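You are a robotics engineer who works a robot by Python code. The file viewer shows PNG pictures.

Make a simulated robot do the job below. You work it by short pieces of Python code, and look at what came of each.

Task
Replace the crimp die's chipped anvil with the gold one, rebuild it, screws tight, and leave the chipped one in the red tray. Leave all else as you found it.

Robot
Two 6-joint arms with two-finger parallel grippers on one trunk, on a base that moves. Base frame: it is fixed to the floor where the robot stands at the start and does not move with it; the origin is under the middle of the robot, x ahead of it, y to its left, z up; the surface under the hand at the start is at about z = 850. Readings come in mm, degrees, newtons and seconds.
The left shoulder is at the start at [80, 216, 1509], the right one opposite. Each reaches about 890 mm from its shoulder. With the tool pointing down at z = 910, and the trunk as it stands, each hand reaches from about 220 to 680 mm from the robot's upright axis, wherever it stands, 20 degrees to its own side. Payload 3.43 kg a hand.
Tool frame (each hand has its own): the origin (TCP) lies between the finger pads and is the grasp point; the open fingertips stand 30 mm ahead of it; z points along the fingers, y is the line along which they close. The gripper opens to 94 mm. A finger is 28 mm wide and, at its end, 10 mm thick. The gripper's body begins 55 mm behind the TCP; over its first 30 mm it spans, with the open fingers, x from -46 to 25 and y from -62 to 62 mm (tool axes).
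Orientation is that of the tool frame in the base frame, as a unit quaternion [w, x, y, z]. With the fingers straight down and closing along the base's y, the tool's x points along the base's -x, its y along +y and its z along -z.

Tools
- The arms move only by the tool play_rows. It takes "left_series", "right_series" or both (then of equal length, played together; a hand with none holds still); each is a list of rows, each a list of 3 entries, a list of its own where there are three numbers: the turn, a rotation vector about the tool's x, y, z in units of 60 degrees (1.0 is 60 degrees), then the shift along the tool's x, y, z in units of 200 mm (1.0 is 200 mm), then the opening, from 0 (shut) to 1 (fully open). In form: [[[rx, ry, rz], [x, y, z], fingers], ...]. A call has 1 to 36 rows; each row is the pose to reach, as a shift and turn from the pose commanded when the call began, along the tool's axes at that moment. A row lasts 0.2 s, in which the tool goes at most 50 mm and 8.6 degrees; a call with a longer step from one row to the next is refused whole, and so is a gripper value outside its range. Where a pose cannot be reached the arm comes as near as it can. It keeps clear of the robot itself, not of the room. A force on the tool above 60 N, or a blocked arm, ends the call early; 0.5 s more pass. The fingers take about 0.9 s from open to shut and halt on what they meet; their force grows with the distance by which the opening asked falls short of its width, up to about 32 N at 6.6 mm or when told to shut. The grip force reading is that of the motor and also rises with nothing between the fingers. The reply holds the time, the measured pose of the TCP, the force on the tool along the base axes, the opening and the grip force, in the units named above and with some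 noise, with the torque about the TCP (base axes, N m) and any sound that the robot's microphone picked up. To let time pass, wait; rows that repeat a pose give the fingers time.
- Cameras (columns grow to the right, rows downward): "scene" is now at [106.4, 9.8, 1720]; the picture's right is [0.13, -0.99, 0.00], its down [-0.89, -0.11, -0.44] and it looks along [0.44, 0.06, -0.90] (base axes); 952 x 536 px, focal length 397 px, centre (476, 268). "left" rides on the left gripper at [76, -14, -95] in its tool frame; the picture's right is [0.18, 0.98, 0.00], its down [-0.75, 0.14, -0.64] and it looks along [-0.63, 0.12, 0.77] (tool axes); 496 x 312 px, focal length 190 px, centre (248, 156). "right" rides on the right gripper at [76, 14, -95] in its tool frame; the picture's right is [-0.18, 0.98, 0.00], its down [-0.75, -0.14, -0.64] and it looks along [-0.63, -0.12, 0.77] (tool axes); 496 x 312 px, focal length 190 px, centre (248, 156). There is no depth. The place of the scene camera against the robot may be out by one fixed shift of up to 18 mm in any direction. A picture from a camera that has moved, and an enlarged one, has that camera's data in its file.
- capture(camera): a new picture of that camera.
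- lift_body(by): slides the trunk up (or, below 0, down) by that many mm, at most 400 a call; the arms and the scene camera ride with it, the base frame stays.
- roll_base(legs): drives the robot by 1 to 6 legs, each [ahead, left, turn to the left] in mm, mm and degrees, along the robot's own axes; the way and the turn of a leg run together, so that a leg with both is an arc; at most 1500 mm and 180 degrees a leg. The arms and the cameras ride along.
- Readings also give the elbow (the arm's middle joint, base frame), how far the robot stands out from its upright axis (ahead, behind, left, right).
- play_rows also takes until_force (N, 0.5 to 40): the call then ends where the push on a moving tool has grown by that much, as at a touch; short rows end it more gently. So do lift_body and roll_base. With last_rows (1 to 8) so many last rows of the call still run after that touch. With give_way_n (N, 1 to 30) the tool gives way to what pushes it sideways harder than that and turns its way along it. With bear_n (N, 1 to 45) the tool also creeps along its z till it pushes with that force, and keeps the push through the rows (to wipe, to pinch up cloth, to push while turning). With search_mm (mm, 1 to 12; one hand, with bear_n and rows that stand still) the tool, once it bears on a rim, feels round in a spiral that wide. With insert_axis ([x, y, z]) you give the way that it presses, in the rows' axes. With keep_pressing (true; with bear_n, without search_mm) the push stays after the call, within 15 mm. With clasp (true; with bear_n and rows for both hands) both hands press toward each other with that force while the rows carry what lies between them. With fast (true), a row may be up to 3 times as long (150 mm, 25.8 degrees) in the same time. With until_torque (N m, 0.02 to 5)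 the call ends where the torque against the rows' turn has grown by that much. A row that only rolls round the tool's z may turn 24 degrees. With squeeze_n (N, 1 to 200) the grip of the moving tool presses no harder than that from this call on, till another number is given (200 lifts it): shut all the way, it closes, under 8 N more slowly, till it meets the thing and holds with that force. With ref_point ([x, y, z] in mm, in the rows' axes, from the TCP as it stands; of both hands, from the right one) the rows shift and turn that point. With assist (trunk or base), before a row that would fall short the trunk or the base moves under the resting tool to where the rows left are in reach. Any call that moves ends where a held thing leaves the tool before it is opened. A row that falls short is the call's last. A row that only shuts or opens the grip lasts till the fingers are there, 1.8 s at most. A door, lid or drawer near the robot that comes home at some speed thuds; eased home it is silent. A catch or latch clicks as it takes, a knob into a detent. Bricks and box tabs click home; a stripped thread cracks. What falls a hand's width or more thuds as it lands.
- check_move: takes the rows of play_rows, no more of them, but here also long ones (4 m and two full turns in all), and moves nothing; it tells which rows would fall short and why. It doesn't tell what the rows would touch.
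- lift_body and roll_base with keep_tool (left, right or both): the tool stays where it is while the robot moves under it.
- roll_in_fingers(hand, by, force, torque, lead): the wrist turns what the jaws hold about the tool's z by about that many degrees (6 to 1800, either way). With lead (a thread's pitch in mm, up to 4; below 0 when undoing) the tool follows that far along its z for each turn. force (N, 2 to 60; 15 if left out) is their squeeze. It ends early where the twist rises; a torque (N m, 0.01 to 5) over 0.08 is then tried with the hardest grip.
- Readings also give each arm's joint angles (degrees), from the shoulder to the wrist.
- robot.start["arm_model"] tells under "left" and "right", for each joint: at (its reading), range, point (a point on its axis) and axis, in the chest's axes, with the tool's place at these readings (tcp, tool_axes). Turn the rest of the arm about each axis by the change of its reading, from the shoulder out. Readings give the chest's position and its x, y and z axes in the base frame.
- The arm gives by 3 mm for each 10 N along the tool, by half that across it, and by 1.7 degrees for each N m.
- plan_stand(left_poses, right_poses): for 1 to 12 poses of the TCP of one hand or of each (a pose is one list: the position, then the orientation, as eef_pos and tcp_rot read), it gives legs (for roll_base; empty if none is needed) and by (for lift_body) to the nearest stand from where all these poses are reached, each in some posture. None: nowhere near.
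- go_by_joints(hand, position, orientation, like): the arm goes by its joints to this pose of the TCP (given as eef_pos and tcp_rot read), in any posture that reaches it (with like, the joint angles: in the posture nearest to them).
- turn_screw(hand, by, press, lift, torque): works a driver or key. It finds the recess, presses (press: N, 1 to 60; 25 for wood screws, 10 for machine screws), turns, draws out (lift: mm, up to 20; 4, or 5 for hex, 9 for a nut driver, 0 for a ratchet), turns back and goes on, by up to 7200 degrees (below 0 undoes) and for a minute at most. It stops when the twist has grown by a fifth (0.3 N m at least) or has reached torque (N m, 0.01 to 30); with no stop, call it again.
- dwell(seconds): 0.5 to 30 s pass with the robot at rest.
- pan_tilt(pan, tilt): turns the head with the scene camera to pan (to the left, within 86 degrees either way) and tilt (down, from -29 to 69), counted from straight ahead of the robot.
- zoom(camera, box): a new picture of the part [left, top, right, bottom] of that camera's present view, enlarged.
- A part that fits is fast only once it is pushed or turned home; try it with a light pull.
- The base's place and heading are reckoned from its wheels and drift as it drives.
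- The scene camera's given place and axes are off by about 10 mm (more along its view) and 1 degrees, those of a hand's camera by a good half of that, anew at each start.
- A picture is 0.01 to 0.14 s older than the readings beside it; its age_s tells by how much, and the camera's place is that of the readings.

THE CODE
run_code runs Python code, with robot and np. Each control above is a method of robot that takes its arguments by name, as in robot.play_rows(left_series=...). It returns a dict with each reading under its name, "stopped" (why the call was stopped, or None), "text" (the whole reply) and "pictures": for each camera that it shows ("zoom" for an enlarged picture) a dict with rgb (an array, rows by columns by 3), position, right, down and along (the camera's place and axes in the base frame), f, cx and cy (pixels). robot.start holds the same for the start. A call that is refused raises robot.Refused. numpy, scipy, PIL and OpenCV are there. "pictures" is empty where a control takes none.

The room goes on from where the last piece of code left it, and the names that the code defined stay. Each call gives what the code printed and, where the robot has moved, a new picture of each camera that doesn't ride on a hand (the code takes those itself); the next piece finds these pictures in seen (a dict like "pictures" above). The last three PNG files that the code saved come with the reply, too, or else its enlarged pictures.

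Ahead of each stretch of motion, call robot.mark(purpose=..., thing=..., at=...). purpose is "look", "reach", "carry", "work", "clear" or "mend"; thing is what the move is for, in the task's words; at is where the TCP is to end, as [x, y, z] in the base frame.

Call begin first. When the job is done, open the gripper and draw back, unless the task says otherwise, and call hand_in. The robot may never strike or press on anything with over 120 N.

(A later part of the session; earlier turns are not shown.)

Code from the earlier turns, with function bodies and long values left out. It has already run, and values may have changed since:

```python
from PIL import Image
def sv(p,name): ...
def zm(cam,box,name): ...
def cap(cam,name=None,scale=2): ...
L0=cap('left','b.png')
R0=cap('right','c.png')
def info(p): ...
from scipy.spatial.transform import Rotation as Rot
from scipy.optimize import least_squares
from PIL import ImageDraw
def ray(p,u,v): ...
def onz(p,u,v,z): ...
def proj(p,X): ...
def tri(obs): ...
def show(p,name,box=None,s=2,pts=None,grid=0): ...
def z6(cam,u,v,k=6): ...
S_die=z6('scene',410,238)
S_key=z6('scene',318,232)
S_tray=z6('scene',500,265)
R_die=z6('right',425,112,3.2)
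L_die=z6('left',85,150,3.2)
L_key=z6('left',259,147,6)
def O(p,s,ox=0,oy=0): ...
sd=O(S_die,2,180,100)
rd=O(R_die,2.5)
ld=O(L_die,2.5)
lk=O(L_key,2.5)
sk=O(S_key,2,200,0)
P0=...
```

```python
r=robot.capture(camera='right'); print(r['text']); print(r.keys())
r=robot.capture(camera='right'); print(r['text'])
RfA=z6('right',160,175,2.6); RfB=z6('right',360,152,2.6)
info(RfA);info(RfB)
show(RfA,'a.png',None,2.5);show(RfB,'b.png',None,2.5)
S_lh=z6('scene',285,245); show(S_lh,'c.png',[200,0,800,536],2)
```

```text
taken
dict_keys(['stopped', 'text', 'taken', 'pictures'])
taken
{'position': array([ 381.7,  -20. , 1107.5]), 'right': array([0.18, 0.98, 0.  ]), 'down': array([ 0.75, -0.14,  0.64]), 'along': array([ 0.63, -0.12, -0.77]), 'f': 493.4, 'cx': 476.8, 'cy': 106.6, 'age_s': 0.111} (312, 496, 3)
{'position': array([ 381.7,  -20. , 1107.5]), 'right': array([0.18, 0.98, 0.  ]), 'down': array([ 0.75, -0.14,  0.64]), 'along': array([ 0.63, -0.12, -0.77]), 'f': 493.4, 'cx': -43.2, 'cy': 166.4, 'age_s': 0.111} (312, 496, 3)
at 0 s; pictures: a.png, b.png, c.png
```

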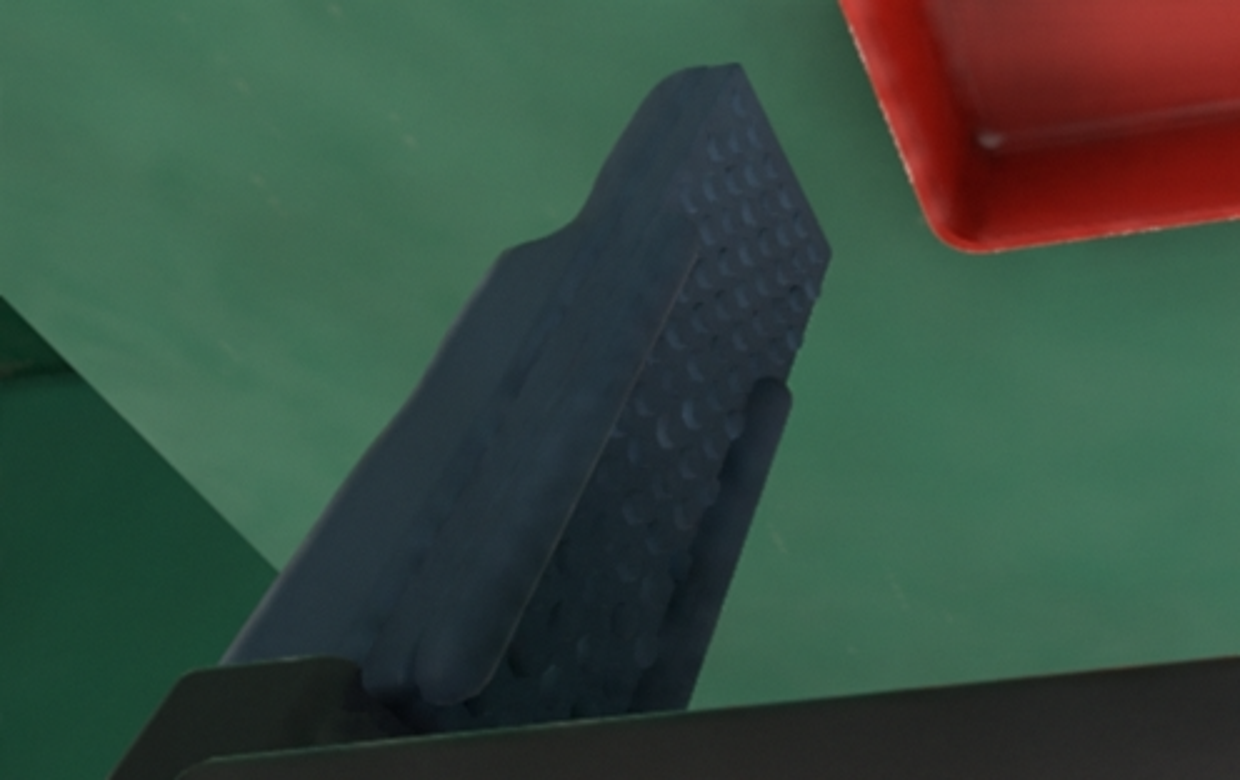

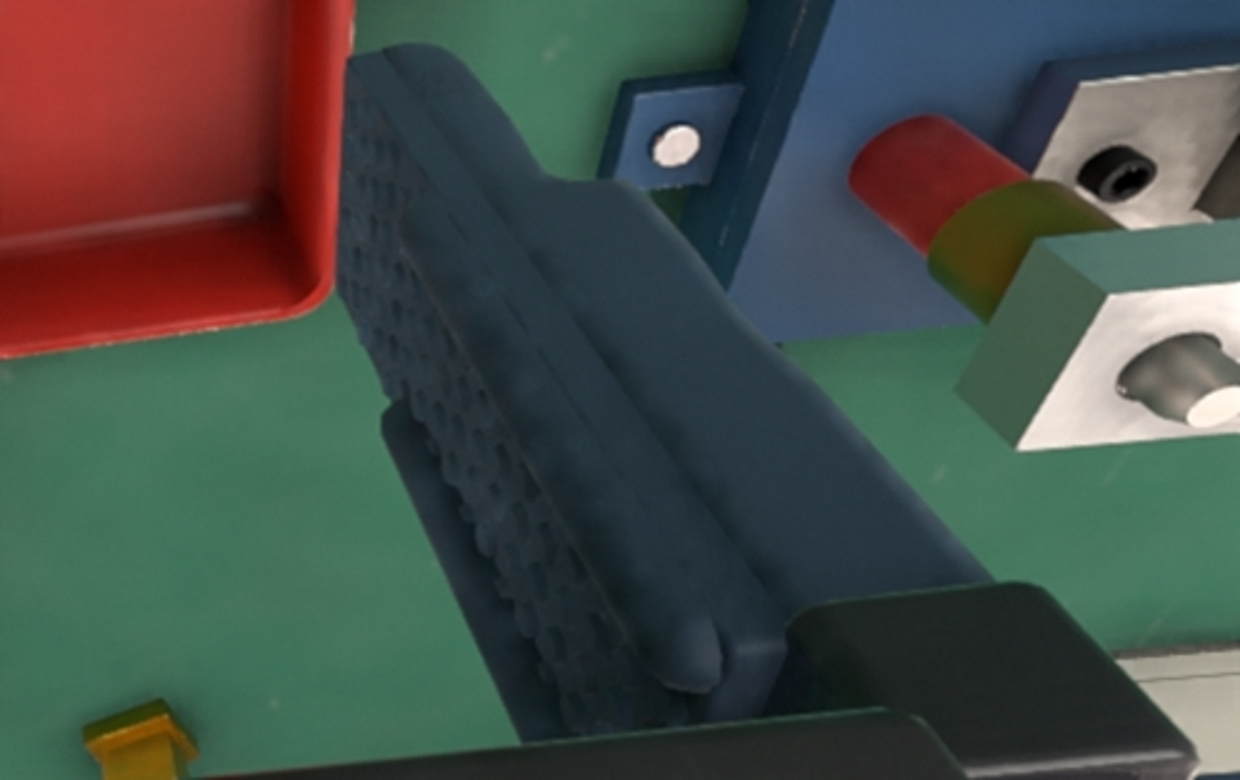

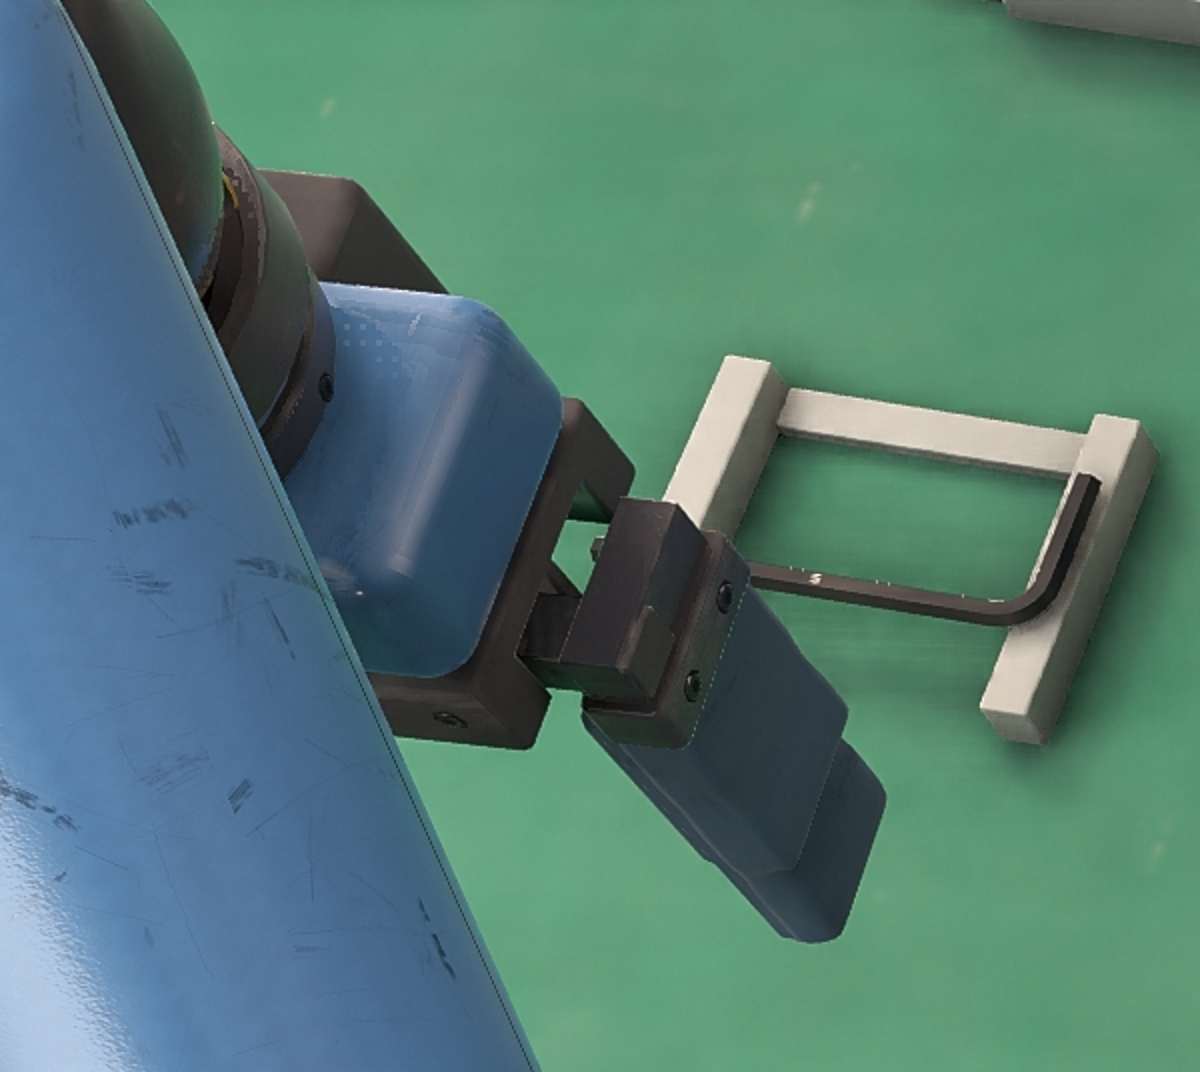

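```python
def q2R(q): return Rot.from_quat([q[1],q[2],q[3],q[0]]).as_matrix()
def R2q(R):
    q=Rot.from_matrix(R).as_quat(); return [q[3],q[0],q[1],q[2]]
def rv(v): return Rot.from_rotvec(np.radians(np.asarray(v,float))).as_matrix()
def rvec(R): return np.degrees(Rot.from_matrix(R).as_rotvec())
st=robot.start
def pose(r,h): return np.array(r[h+'_eef_pos'],float), q2R(r[h+'_tcp_rot'])
def camR(p): return np.stack([p['right'],p['down'],p['along']],1)
for h,p in (('left',L0),('right',R0)):
    t,R=pose(st,h); print(h, R.T@(p['position']-t)); print(np.round(R.T@camR(p),4).T.tolist())
t,R=pose(st,'right')
def tool_ray(p,u,v,t,R):
    o,d=ray(p,u,v); return R.T@(o-t),R.T@d
for p,pts,y in ((RfA,[(739,64),(831,252),(785,380),(693,708),(470,700)],-47),(RfB,[(348,57),(335,290),(392,402),(680,690)],47)):
    for u,v in pts:
        o,d=tool_ray(p,u/2.5,v/2.5,t,R); print(o+d*(y-o[1])/d[1])
AM=st['arm_model']
def fk(h,q,pts=False):
    m=AM[h]; Rr=np.eye(3); tt=np.zeros(3); P=[];Ax=[]
    for i in range(7):
        a=np.array(m['axis'][i]); p=np.array(m['point'][i]); P.append(Rr@p+tt);Ax.append(Rr@a)
        if i==2: continue
        Ri=rv(a/np.linalg.norm(a)*(q[i]-m['at'][i])); tt=Rr@(p-Ri@p)+tt; Rr=Rr@Ri
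    T=Rr@np.array(m['tcp'])+tt; RR=Rr@np.array(m['tool_axes']).T
    return (T,RR,np.array(P),np.array(Ax)) if pts else (T,RR)
def ik(h,p,R,q0,chest,CR=np.eye(3)):
    q=np.array(q0,float); p=CR.T@(np.asarray(p,float)-chest); R=CR.T@R; idx=[0,1,3,4,5,6]
    for it in range(80):
        T,RR,P,Ax=fk(h,q,True); e=np.r_[p-T,200*np.radians(rvec(R@RR.T))]
        if np.linalg.norm(e)<0.05: break
        J=np.stack([np.r_[np.cross(Ax[i],T-P[i]),200*Ax[i]] for i in idx],1)
        dq=np.degrees(np.linalg.solve(J.T@J+25*np.eye(6),J.T@e)); dq*=min(1,12/np.abs(dq).max())
        q[idx]+=dq
    rg=np.array(AM[h]['range']); mg=np.minimum(q-rg[:,0],rg[:,1]-q); mg[2]=999
    return q,np.linalg.norm(e),mg.min()
RD=np.diag([-1.,1,-1])
def Rz(a): return rv([0,0,a])@RD
print('reach map: margin deg; rows dz below chest, columns radius from shoulder')
rs=[250,300,350,400,450,500,550,600,630,660]
print('    ',rs)
for dz in (650,600,550,500,450,400,350,300,250):
    out=[]
    for r_ in rs:
        q,e,m=ik('left',[80+r_,215.5,-dz],RD,[0,20,0,80,0,-100,0],np.zeros(3)); out.append(int(m) if e<1 else None)
    print(dz,out)
```

```text
left [ 77.2  -14.12 -95.66]
[[0.1835, 0.983, 0.0019], [-0.7531, 0.1419, -0.6423], [-0.6317, 0.1164, 0.7664]]
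right [ 77.5   15.69 -95.97]
[[-0.1847, 0.9828, 0.0012], [-0.7534, -0.1408, -0.6423], [-0.6311, -0.1195, 0.7665]]
[ 17.24 -47.    23.49]
[-10.34 -47.    23.64]
[-10.27 -47.     1.06]
[-13.75 -47.   -36.75]
[ 11.15 -47.   -50.48]
[24.72 47.    8.9 ]
[-0.89 47.    9.21]
[-0.36 47.   -9.54]
[ 17.35  47.   -54.98]
reach map: margin deg; rows dz below chest, columns radius from shoulder
     [250, 300, 350, 400, 450, 500, 550, 600, 630, 660]
650 [33, 33, 33, 35, 39, 34, None, None, None, None]
600 [25, 23, 24, 25, 28, 33, 26, None, None, None]
550 [16, 15, 15, 16, 19, 23, 30, None, None, None]
500 [6, 5, 6, 7, 10, 14, 20, 31, None, None]
450 [-2, -3, -2, 0, 2, 6, 12, 20, 27, None]
400 [-13, -13, -11, -9, -6, -1, 4, 12, 19, None]
350 [-24, -23, -21, -18, -14, -9, -3, 4, 10, 21]
300 [-36, -34, -30, -26, -21, -16, -9, -1, 4, 12]
250 [-49, -44, -39, -34, -28, -22, -15, -7, -1, 6]
at 0 s; pictures: none, as the robot has not moved
```

```python
LfA=z6('left',150,140,2.6); LfB=z6('left',345,165,2.6); L_gold=z6('left',41,196,6)
def showg(p,name,box=None,s=2.5,g=0.6,pts=None):
    q=dict(p); q['rgb']=(255*(np.asarray(p['rgb'])/255.)**g); show(q,name,box,s,pts)
showg(LfA,'a.png');showg(LfB,'b.png');showg(L_gold,'c.png')
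r=robot.check_move(left_series=[[[0,0,0],[0,0,0.1],1]]); print(r)
qd=R2q(RD)
print(robot.plan_stand(left_poses=[[720,20,895]+qd,[500,470,885]+qd,[540,222,915]+qd],right_poses=[[540,252,985]+qd]))
print(st['right_eef_pos'],st['right_tcp_rot'],R0['position'].tolist())
```

```text
{'stopped': None, 'text': 'every row is in reach', 'every row is in reach': '', 'pictures': {}}
{'stopped': None, 'text': 'legs: [[150.0, 0.0, 0.0]]\nby: -100.0', 'legs': [[150.0, 0.0, 0.0]], 'by': -100.0, 'pictures': {}}
[459.2, -35.5, 1011.5] [0.0, 0.0, 1.0, 0.001] [381.7, -20.0, 1107.5]
at 0 s; pictures: scene, a.png, b.png, c.png
```

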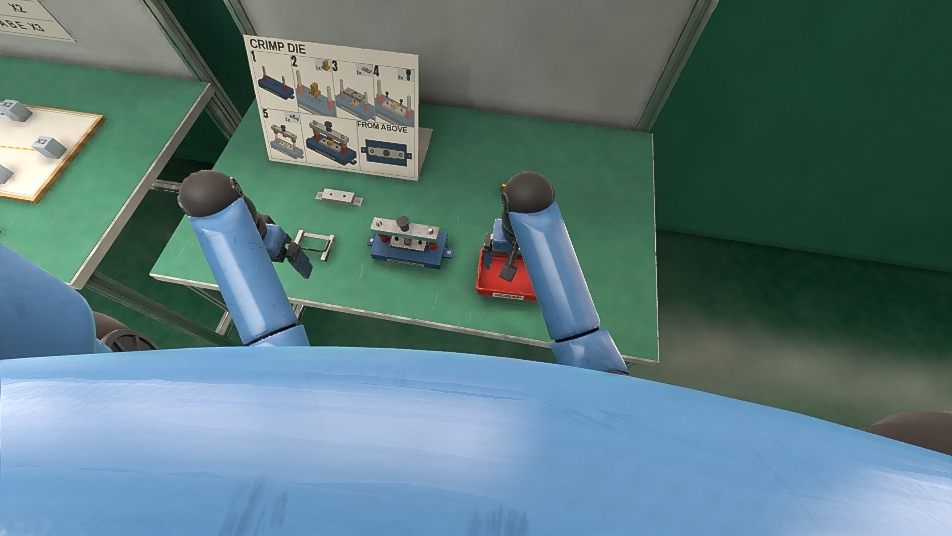

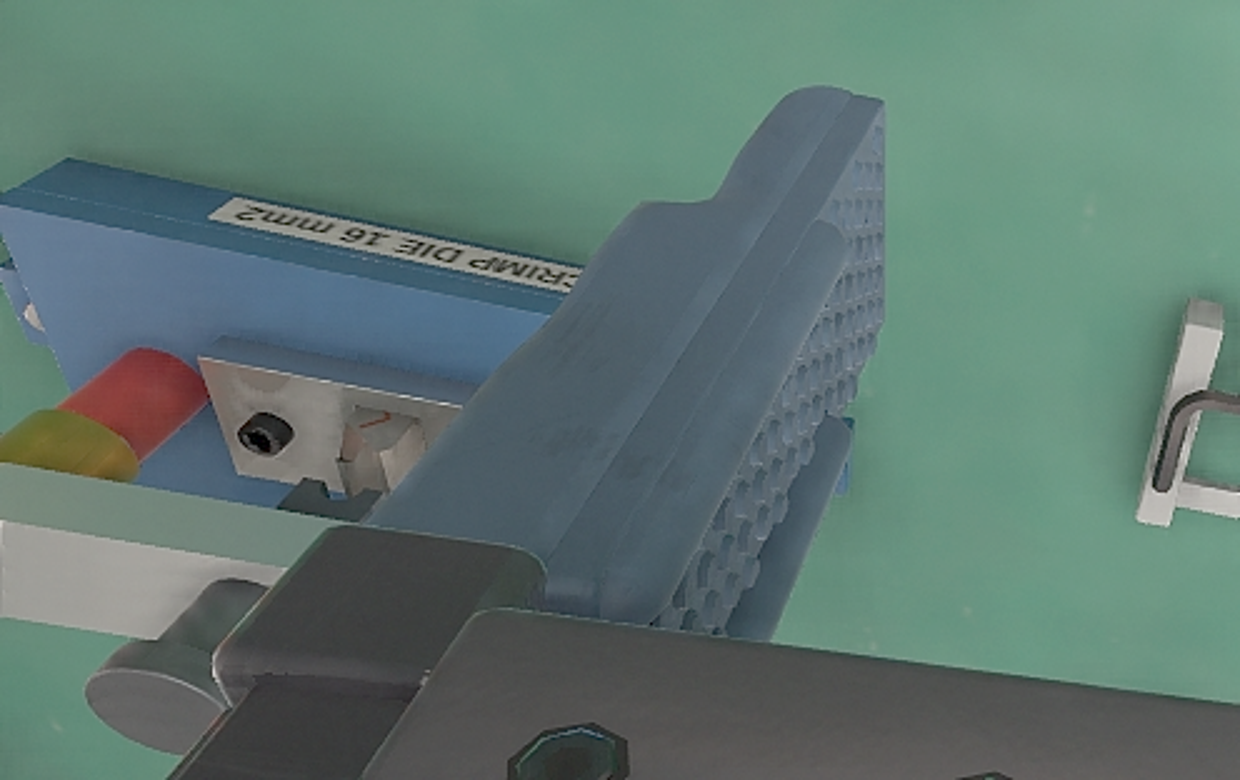

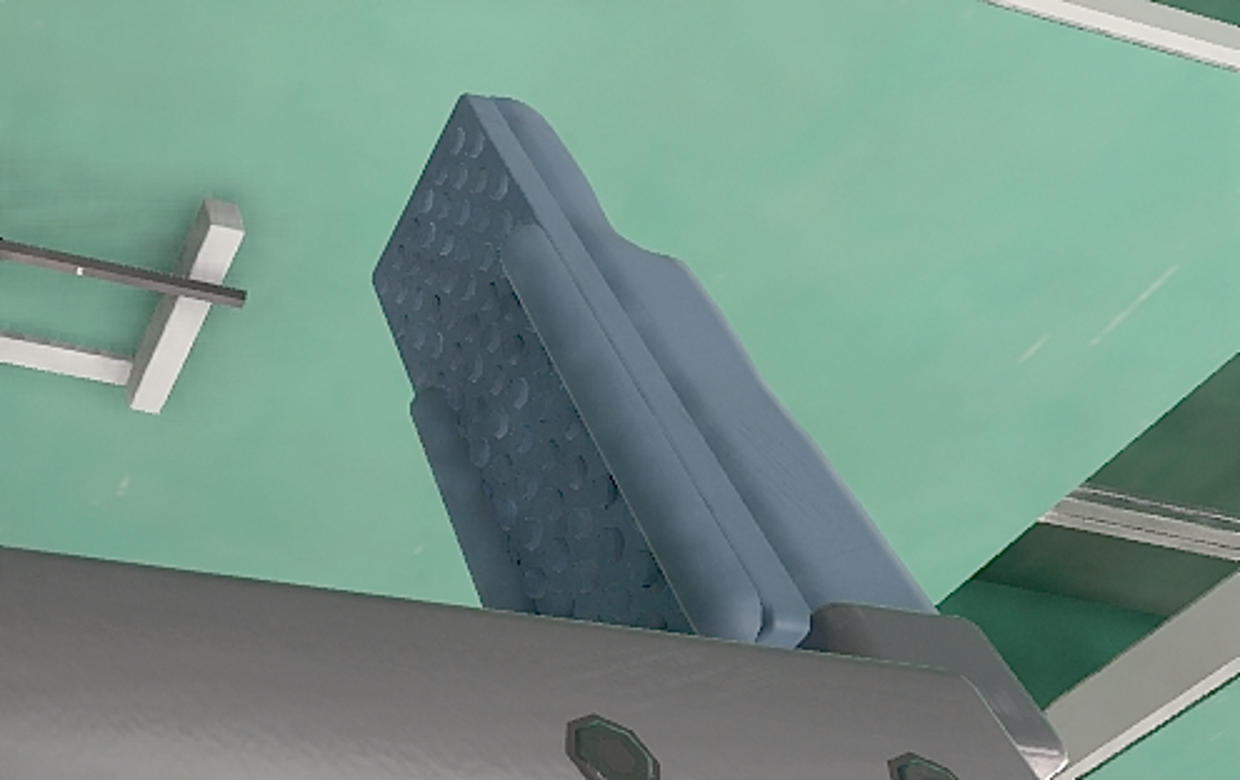

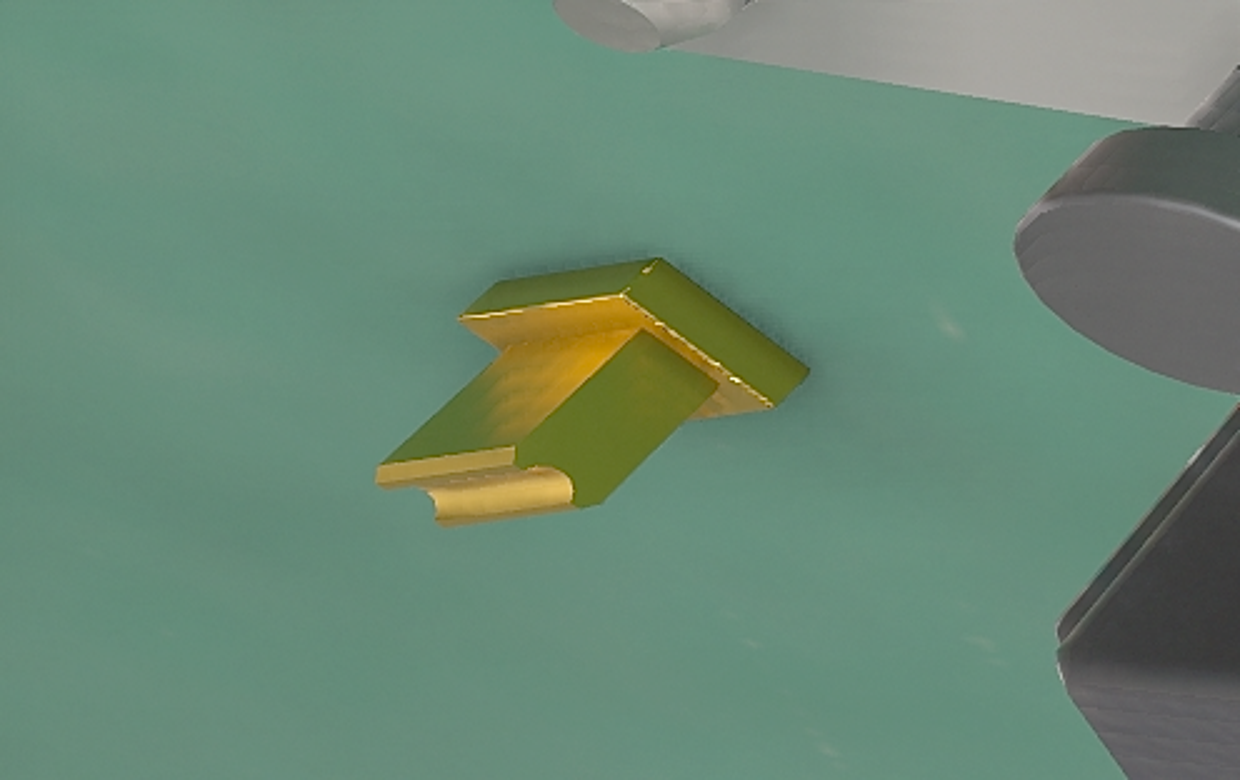

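```python
CAMT={'left':(np.array([76.4,-14.2,-95.3]),None),'right':(np.array([76.4,14.2,-95.3]),None)}
def orth(M):
    U,_,V=np.linalg.svd(M); return U@V
CAMT['left']=(CAMT['left'][0],orth(np.array([[0.184,0.983,0],[-0.7532,0.1413,-0.6423],[-0.6314,0.118,0.7665]]).T))
CAMT['right']=(CAMT['right'][0],orth(np.array([[-0.184,0.983,0],[-0.7532,-0.1413,-0.6423],[-0.6314,-0.118,0.7665]]).T))
for p in (S_die,S_key,S_tray,S_lh): p['cam']='scene';p['st']=0
for p in (R_die,RfA,RfB,R0): p['cam']='right';p['st']=0
for p in (L_die,L_key,LfA,LfB,L_gold,L0): p['cam']='left';p['st']=0
lg=O(L_gold,2.5); rb=O(RfB,2.5); ra=O(RfA,2.5); la=O(LfA,2.5); lb=O(LfB,2.5)
P0['g_b1']=[lg(658,258),rb(163,699)];P0['g_b0']=[lg(497,281),rb(84,726)]
# finger corner observations: (obs, sx, sy, width)
FO=[(ra(740,63),1,-1,94),(ra(832,252),-1,-1,94),(rb(347,56),1,1,94),
    (la(885,98),1,-1,94),(la(885,322),-1,-1,94),(lb(463,93),1,1,94),(lb(371,278),-1,1,94)]
def cproj(p,Xc,c):
    Y=rv(c[3:6]).T@(Xc-c[:3]); return np.array([p['cx']+p['f']*Y[0]/Y[2],p['cy']+p['f']*Y[1]/Y[2]])
def ba(P,FO,verbose=True):
    names=list(P); X0=np.array([tri(P[k])[0] for k in names])
    ci={'left':0,'right':1,'scene':2}
    def res(x):
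        C=x[:18].reshape(3,6); hw,tz,yo=x[18:21]; X=x[21:].reshape(-1,3); r=[]
        for k,Xk in zip(names,X):
            for p,u,v in P[k]:
                r+=list((cproj(p,camR(p).T@(Xk-p['position']),C[ci[p['cam']]])-[u,v])/1.0)
        for (p,u,v),sx,sy,w in FO:
            t,R=CAMT[p['cam']]; r+=list((cproj(p,R.T@(np.array([sx*hw,sy*(w/2+yo),tz])-t),C[ci[p['cam']]])-[u,v])/1.0)
        r+=list(C[0]/[4,4,7,.5,.5,.5])+list(C[1]/[4,4,7,.5,.5,.5])+list(C[2]/[13,13,18,.8,.8,.8])+[(hw-14)/0.5,(tz-30)/1,yo/1]
        return np.array(r)
    s=least_squares(res,np.r_[np.zeros(18),14,30,0,X0.ravel()])
    sig=np.sqrt(np.diag(np.linalg.inv(s.jac.T@s.jac)))
    print('cost',s.cost,len(s.fun)); print(s.x[:18].reshape(3,6)); print(sig[:18].reshape(3,6)); print(s.x[18:21],sig[18:21])
    X=dict(zip(names,s.x[21:].reshape(-1,3)))
    for i,k in enumerate(names): print(k,X[k],sig[21+3*i:24+3*i])
    return s.x[:18].reshape(3,6),X,s
C,X,s=ba(P0,FO); print(s.fun)
```

```text
cost 11.23206249189824 125
[[-4.24  4.42  0.96  0.38 -0.22 -0.35]
 [-0.52 -2.35  9.19 -0.06  0.02 -0.  ]
 [ 7.94 19.78  9.42  0.02  0.14  0.47]]
[[0.64 1.03 2.38 0.3  0.21 0.11]
 [0.84 0.96 2.28 0.3  0.31 0.12]
 [4.3  5.23 3.79 0.35 0.29 0.13]]
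[13.75 29.85  0.83] [0.24 0.97 0.77]
base_tnr [495.02 134.32 875.87] [1.65 0.82 2.71]
base_bnr [494.96 134.67 852.44] [1.7  0.85 2.81]
clamp_tnr [523.46 175.59 885.83] [1.71 0.83 2.74]
top_tnr [524.49 141.13 943.7 ] [1.6  0.77 2.54]
top_bnr [524.21 141.46 928.01] [1.62 0.78 2.59]
pinR [541.14 156.07 953.69] [1.63 0.78 2.55]
scrR [542.45 187.15 891.96] [1.77 0.83 2.78]
scrL [545.7  244.57 892.44] [2.02 0.97 3.19]
boltR [539.06 120.14 860.68] [2.04 1.14 3.27]
knob [543.95 214.87 973.6 ] [1.63 0.78 2.51]
rr_no [483.37 410.5  862.83] [1.86 0.75 3.08]
rr_ni [483.2  420.04 863.99] [1.89 0.78 3.14]
rr_fo [550.75 406.17 864.78] [2.06 0.87 3.08]
rr_fi [550.8  415.57 865.2 ] [2.1  0.89 3.12]
rr_bno [481.51 410.38 852.5 ] [1.87 0.78 3.14]
lr_fo [555.54 494.83 865.28] [2.55 1.36 3.63]
lr_fi [554.92 485.37 865.5 ] [2.48 1.28 3.55]
g_b1 [721.26   4.77 853.16] [3.26 1.43 3.68]
g_b0 [731.22 -21.48 853.47] [3.48 1.61 3.8 ]
[-0.27  0.51 -0.08  0.33 -0.09  0.2   0.27  0.46  0.2   0.12  0.09  0.37  0.24 -0.6   0.08 -0.36  0.06 -0.3  -0.3  -0.4  -0.08  0.19 -0.12 -0.68
  0.03 -0.13  0.08  0.22  0.03 -0.46 -0.07 -0.16 -0.03 -0.1  -0.06 -0.05 -0.19 -0.38 -0.1  -0.18 -0.14 -0.24 -0.02  0.07 -0.    0.07  0.07 -0.19
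  0.01 -0.21  0.35  1.02  0.32  1.19  0.05  0.28  0.03  0.2   0.06  0.3   0.03  0.22  0.14  0.31  0.09  0.25 -0.06 -0.13 -0.04 -0.1  -0.13 -0.77
 -0.05 -0.55 -0.39 -0.48 -0.29 -0.43  0.22  0.3   0.16  0.26 -0.01  0.12 -0.04 -0.25  0.01 -0.12  0.04  0.26 -0.15 -0.72  0.43  0.81 -0.25 -0.13
 -0.26  1.16  0.03 -0.89 -0.09 -0.57  0.29  0.37 -1.06  1.1   0.14  0.76 -0.44 -0.71 -0.13 -0.59  1.31 -0.12  0.03 -0.    0.61  1.52  0.52  0.03
  0.17  0.59 -0.49 -0.15  0.83]
at 0 s; pictures: none, as the robot has not moved
```

```python
CI={'left':0,'right':1,'scene':2}
def cor(p,CC=None):
    c=(C if CC is None else CC)[CI[p['cam']]]; R=camR(p); q=dict(p); q['position']=p['position']+R@c[:3]; R2=R@rv(c[3:6])
    q['right'],q['down'],q['along']=R2.T; return q
def oz(o,z): return onz(cor(o[0]),o[1],o[2],z)
stt=O(S_tray,2,280,30); r0=O(R0,2)
print('tray',oz(r0(640,100),880),oz(r0(365,160),880),oz(r0(415,305),880),oz(r0(632,278),880))
print('key',oz(lk(1043,460),870),oz(lk(665,386),870),oz(lk(380,323),870),oz(lk(235,520),870),oz(lk(273,380),870))
print('block',oz(sk(707,83),870),oz(sk(867,107),870))
print('top',[oz(sd(*a),943.7) for a in ((906,351),(117,227),(165,88),(941,208))])
print('pins',oz(sd(209,141),953.7))
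print('clamp',oz(sd(348,422),885.8),'base',oz(sd(112,525),875.9),oz(sd(1040,273),875.9))
robot.mark(purpose='reach',thing='crimp die',at=[599,-35,951])
r=robot.roll_base(legs=[[140,0,0]]); print(r['text'])
if not r['stopped']:
    r=robot.lift_body(by=-60); print(r['text'])
last=r
```

```text
tray [440.45  43.82 880.  ] [ 442.71 -106.84  880.  ] [ 548.48 -112.7   880.  ] [553.36  44.43 880.  ]
key [506.96 504.75 870.  ] [504.77 458.06 870.  ] [502.18 423.9  870.  ] [534.38 411.59 870.  ] [512.57 413.04 870.  ]
block [666.62 445.24 870.  ] [664.49 409.47 870.  ]
top [array([524.35, 140.93, 943.7 ]), array([533.53, 291.58, 943.7 ]), array([564.81, 289.78, 943.7 ]), array([555.65, 139.43, 943.7 ])]
pins [548.08 275.14 953.7 ]
clamp [528.38 258.11 885.8 ] base [505.35 302.47 875.9 ] [583.98 129.52 875.9 ]
time_s: 2.1
left_eef_pos: [525.7, 412.1, 1039.4]
left_tcp_rot: [0.001, 0.001, 1.0, 0.002]
left_contact_force: [-0.2, 0.3, -0.1]
left_moment: [0.0, 0.0, 0.01]
left_grip_width: 94.1
left_gripper_force: 0.0
left_joint angles: [33.2, 3.6, 0.0, 110.3, -0.1, -113.8, -33.3]
left_elbow: [272.5, 244.7, 1148.3]
right_eef_pos: [598.0, -37.5, 1013.7]
right_tcp_rot: [0.001, 0.001, 1.0, 0.0]
right_contact_force: [-1.4, -0.6, 0.3]
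right_moment: [0.01, 0.0, 0.03]
right_grip_width: 93.9
right_gripper_force: 0.1
right_joint angles: [-25.5, 11.1, 0.0, 96.0, 0.0, -107.1, 25.5]
right_elbow: [314.1, -171.5, 1160.6]
trunk travel left (down, up): [-840.0, 0.0]
robot x, y, heading: [146.3, -0.5, -0.1]
stands out: [508.0, 360.0, 478.0, 309.0]
chest position: [138.6, -0.7, 1508.4]
chest axes: [[1.0, -0.0026, 0.0019], [0.0026, 1.0, -0.0001], [-0.0019, 0.0001, 1.0]]
head pan, tilt: [7.3, 63.8]
time_s: 3.4
left_eef_pos: [527.9, 413.7, 978.4]
left_tcp_rot: [0.0, 0.001, 1.0, 0.002]
left_contact_force: [-0.1, 0.0, -0.1]
left_moment: [0.0, -0.01, 0.0]
left_grip_width: 94.1
left_gripper_force: 0.0
left_joint angles: [33.2, 3.7, 0.0, 110.2, -0.1, -113.8, -33.3]
left_elbow: [271.8, 246.3, 1089.0]
right_eef_pos: [600.4, -37.3, 954.4]
right_tcp_rot: [0.0, 0.001, 1.0, 0.0]
right_contact_force: [-0.9, 0.4, -0.1]
right_moment: [-0.03, 0.03, -0.02]
right_grip_width: 93.9
right_gripper_force: 0.1
right_joint angles: [-25.5, 11.1, 0.0, 96.0, 0.0, -107.1, 25.5]
right_elbow: [315.7, -171.4, 1101.3]
trunk travel left (down, up): [-780.0, 60.0]
robot x, y, heading: [146.7, -0.5, -0.1]
stands out: [510.0, 359.0, 478.0, 309.0]
chest position: [140.2, -2.3, 1448.8]
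chest axes: [[1.0, -0.0026, 0.0001], [0.0026, 1.0, -0.0001], [-0.0001, 0.0001, 1.0]]
head pan, tilt: [7.3, 63.8]
at 3 s; pictures: scene
```

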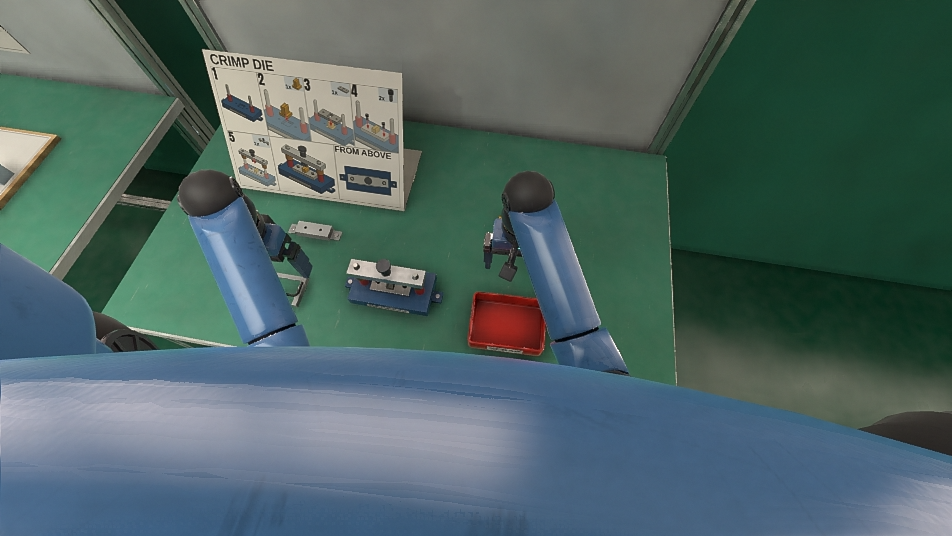

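```python
STN=[1]
def Z(cam,X,k=6):
    """zoom on base-frame point X"""
    p=cap(cam); p['cam']=cam; u,v=proj(cor(p),X); q=z6(cam,float(u),float(v),k); q['cam']=cam; q['st']=STN[0]; return q
def F(cam):
    p=cap(cam); p['cam']=cam; p['st']=STN[0]; return p
S1=Z('scene',[544,216,900]); L1=F('left'); R1=F('right')
info(S1);info(L1);info(R1)
show(S1,'a.png',[160,60,800,500],2,pts=[proj(cor(S1),X[k]) for k in X])
showg(L1,'b.png',g=0.8,pts=[proj(cor(L1),X[k]) for k in X]); showg(R1,'c.png',g=0.8,pts=[proj(cor(R1),X[k]) for k in X])
```

```text
{'position': array([ 246.9,    8.1, 1660.3]), 'right': array([ 0.12, -0.99,  0.  ]), 'down': array([-0.89, -0.11, -0.44]), 'along': array([ 0.44,  0.05, -0.9 ]), 'f': 2384.3, 'cx': 1001.2, 'cy': 180.7, 'age_s': 0.117, 'cam': 'scene', 'st': 1} (536, 952, 3)
{'position': array([ 450.2,  400.5, 1073.9]), 'right': array([-0.18,  0.98,  0.  ]), 'down': array([0.75, 0.14, 0.64]), 'along': array([ 0.63,  0.12, -0.77]), 'f': 189.8, 'cx': 248.0, 'cy': 156.0, 'age_s': 0.117, 'cam': 'left', 'st': 1} (312, 496, 3)
{'position': array([ 524. ,  -21.6, 1048.4]), 'right': array([0.19, 0.98, 0.  ]), 'down': array([ 0.75, -0.14,  0.64]), 'along': array([ 0.63, -0.12, -0.77]), 'f': 189.8, 'cx': 248.0, 'cy': 156.0, 'age_s': 0.13, 'cam': 'right', 'st': 1} (312, 496, 3)
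at 3 s; pictures: a.png, b.png, c.png
```

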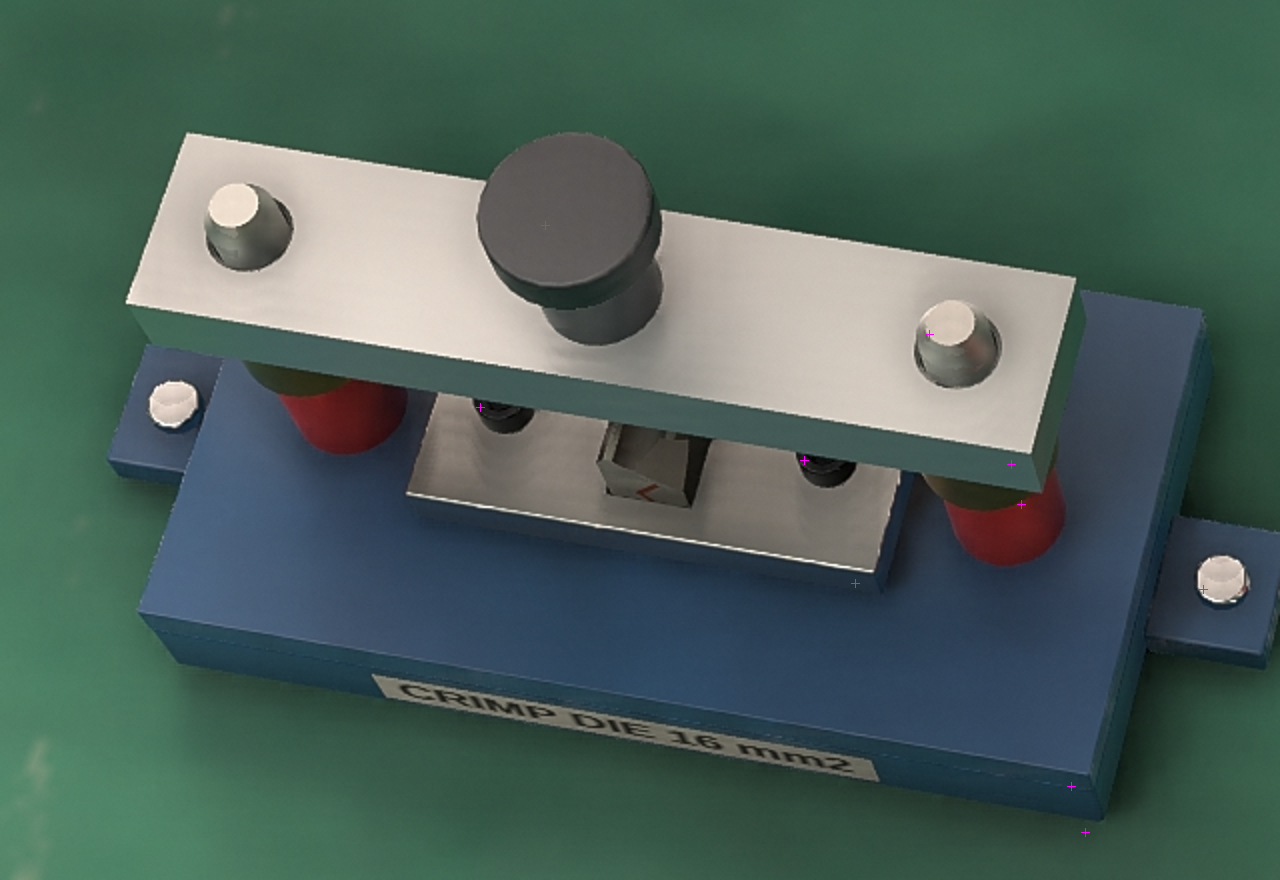

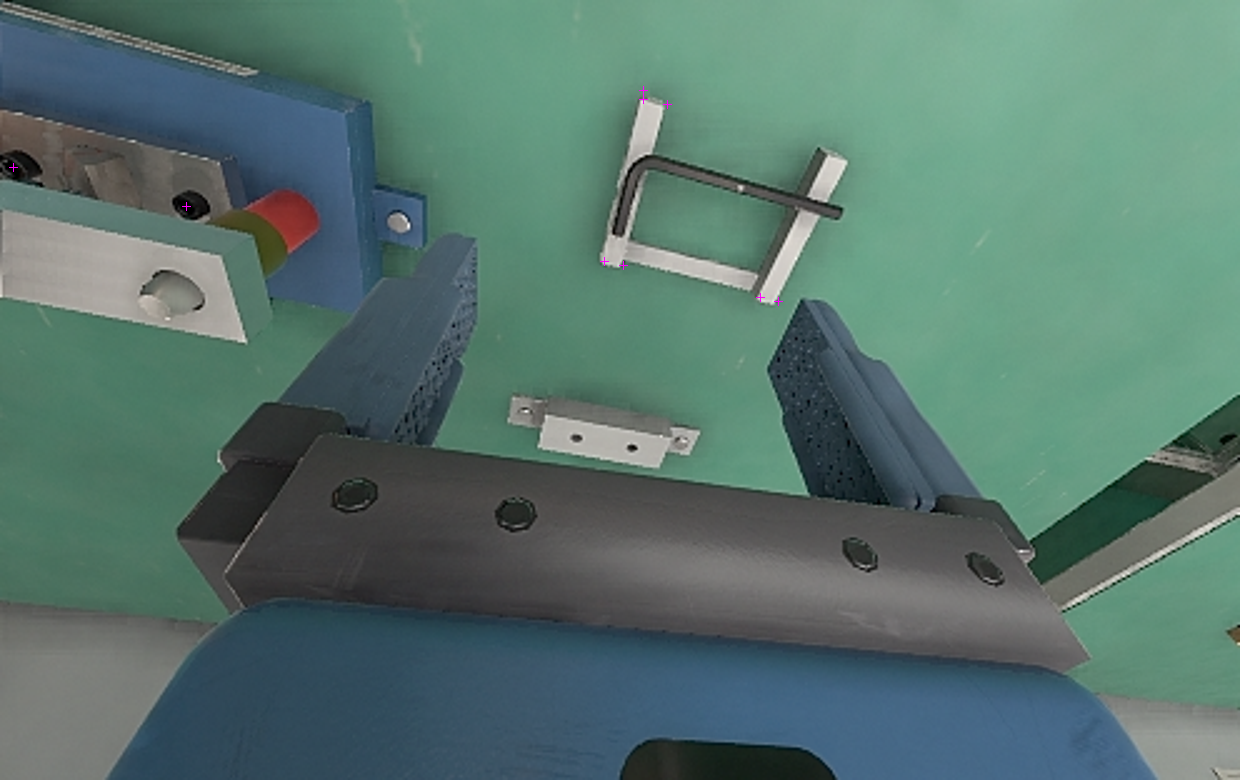

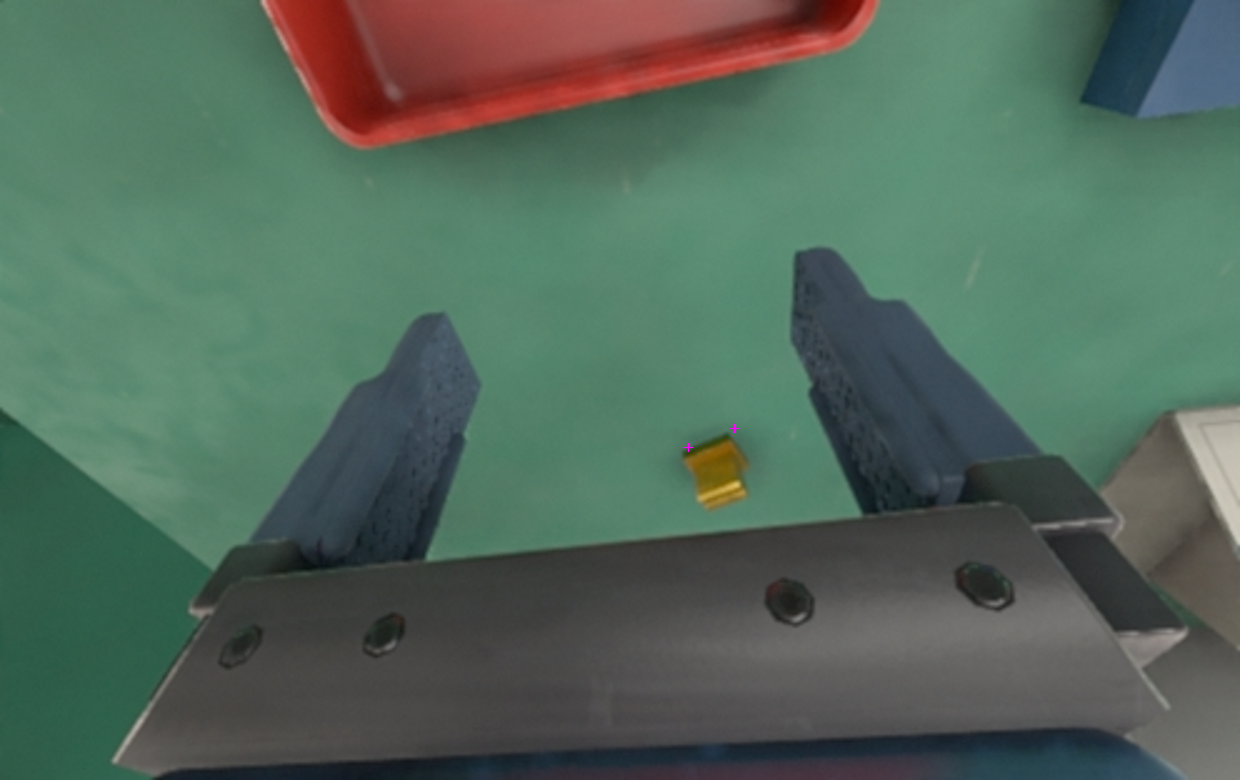

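```python
def ZP(cam,u,v,k):
    q=z6(cam,u,v,k); q['cam']=cam; q['st']=STN[0]; return q
L1d=ZP('left',95,88,2.8); L1k=ZP('left',290,80,3.4); R1g=ZP('right',286,188,6)
showg(L1d,'a.png',g=0.8);showg(L1k,'b.png',g=0.8);showg(R1g,'c.png',g=0.8)
```

```text
at 3 s; pictures: a.png, b.png, c.png
```

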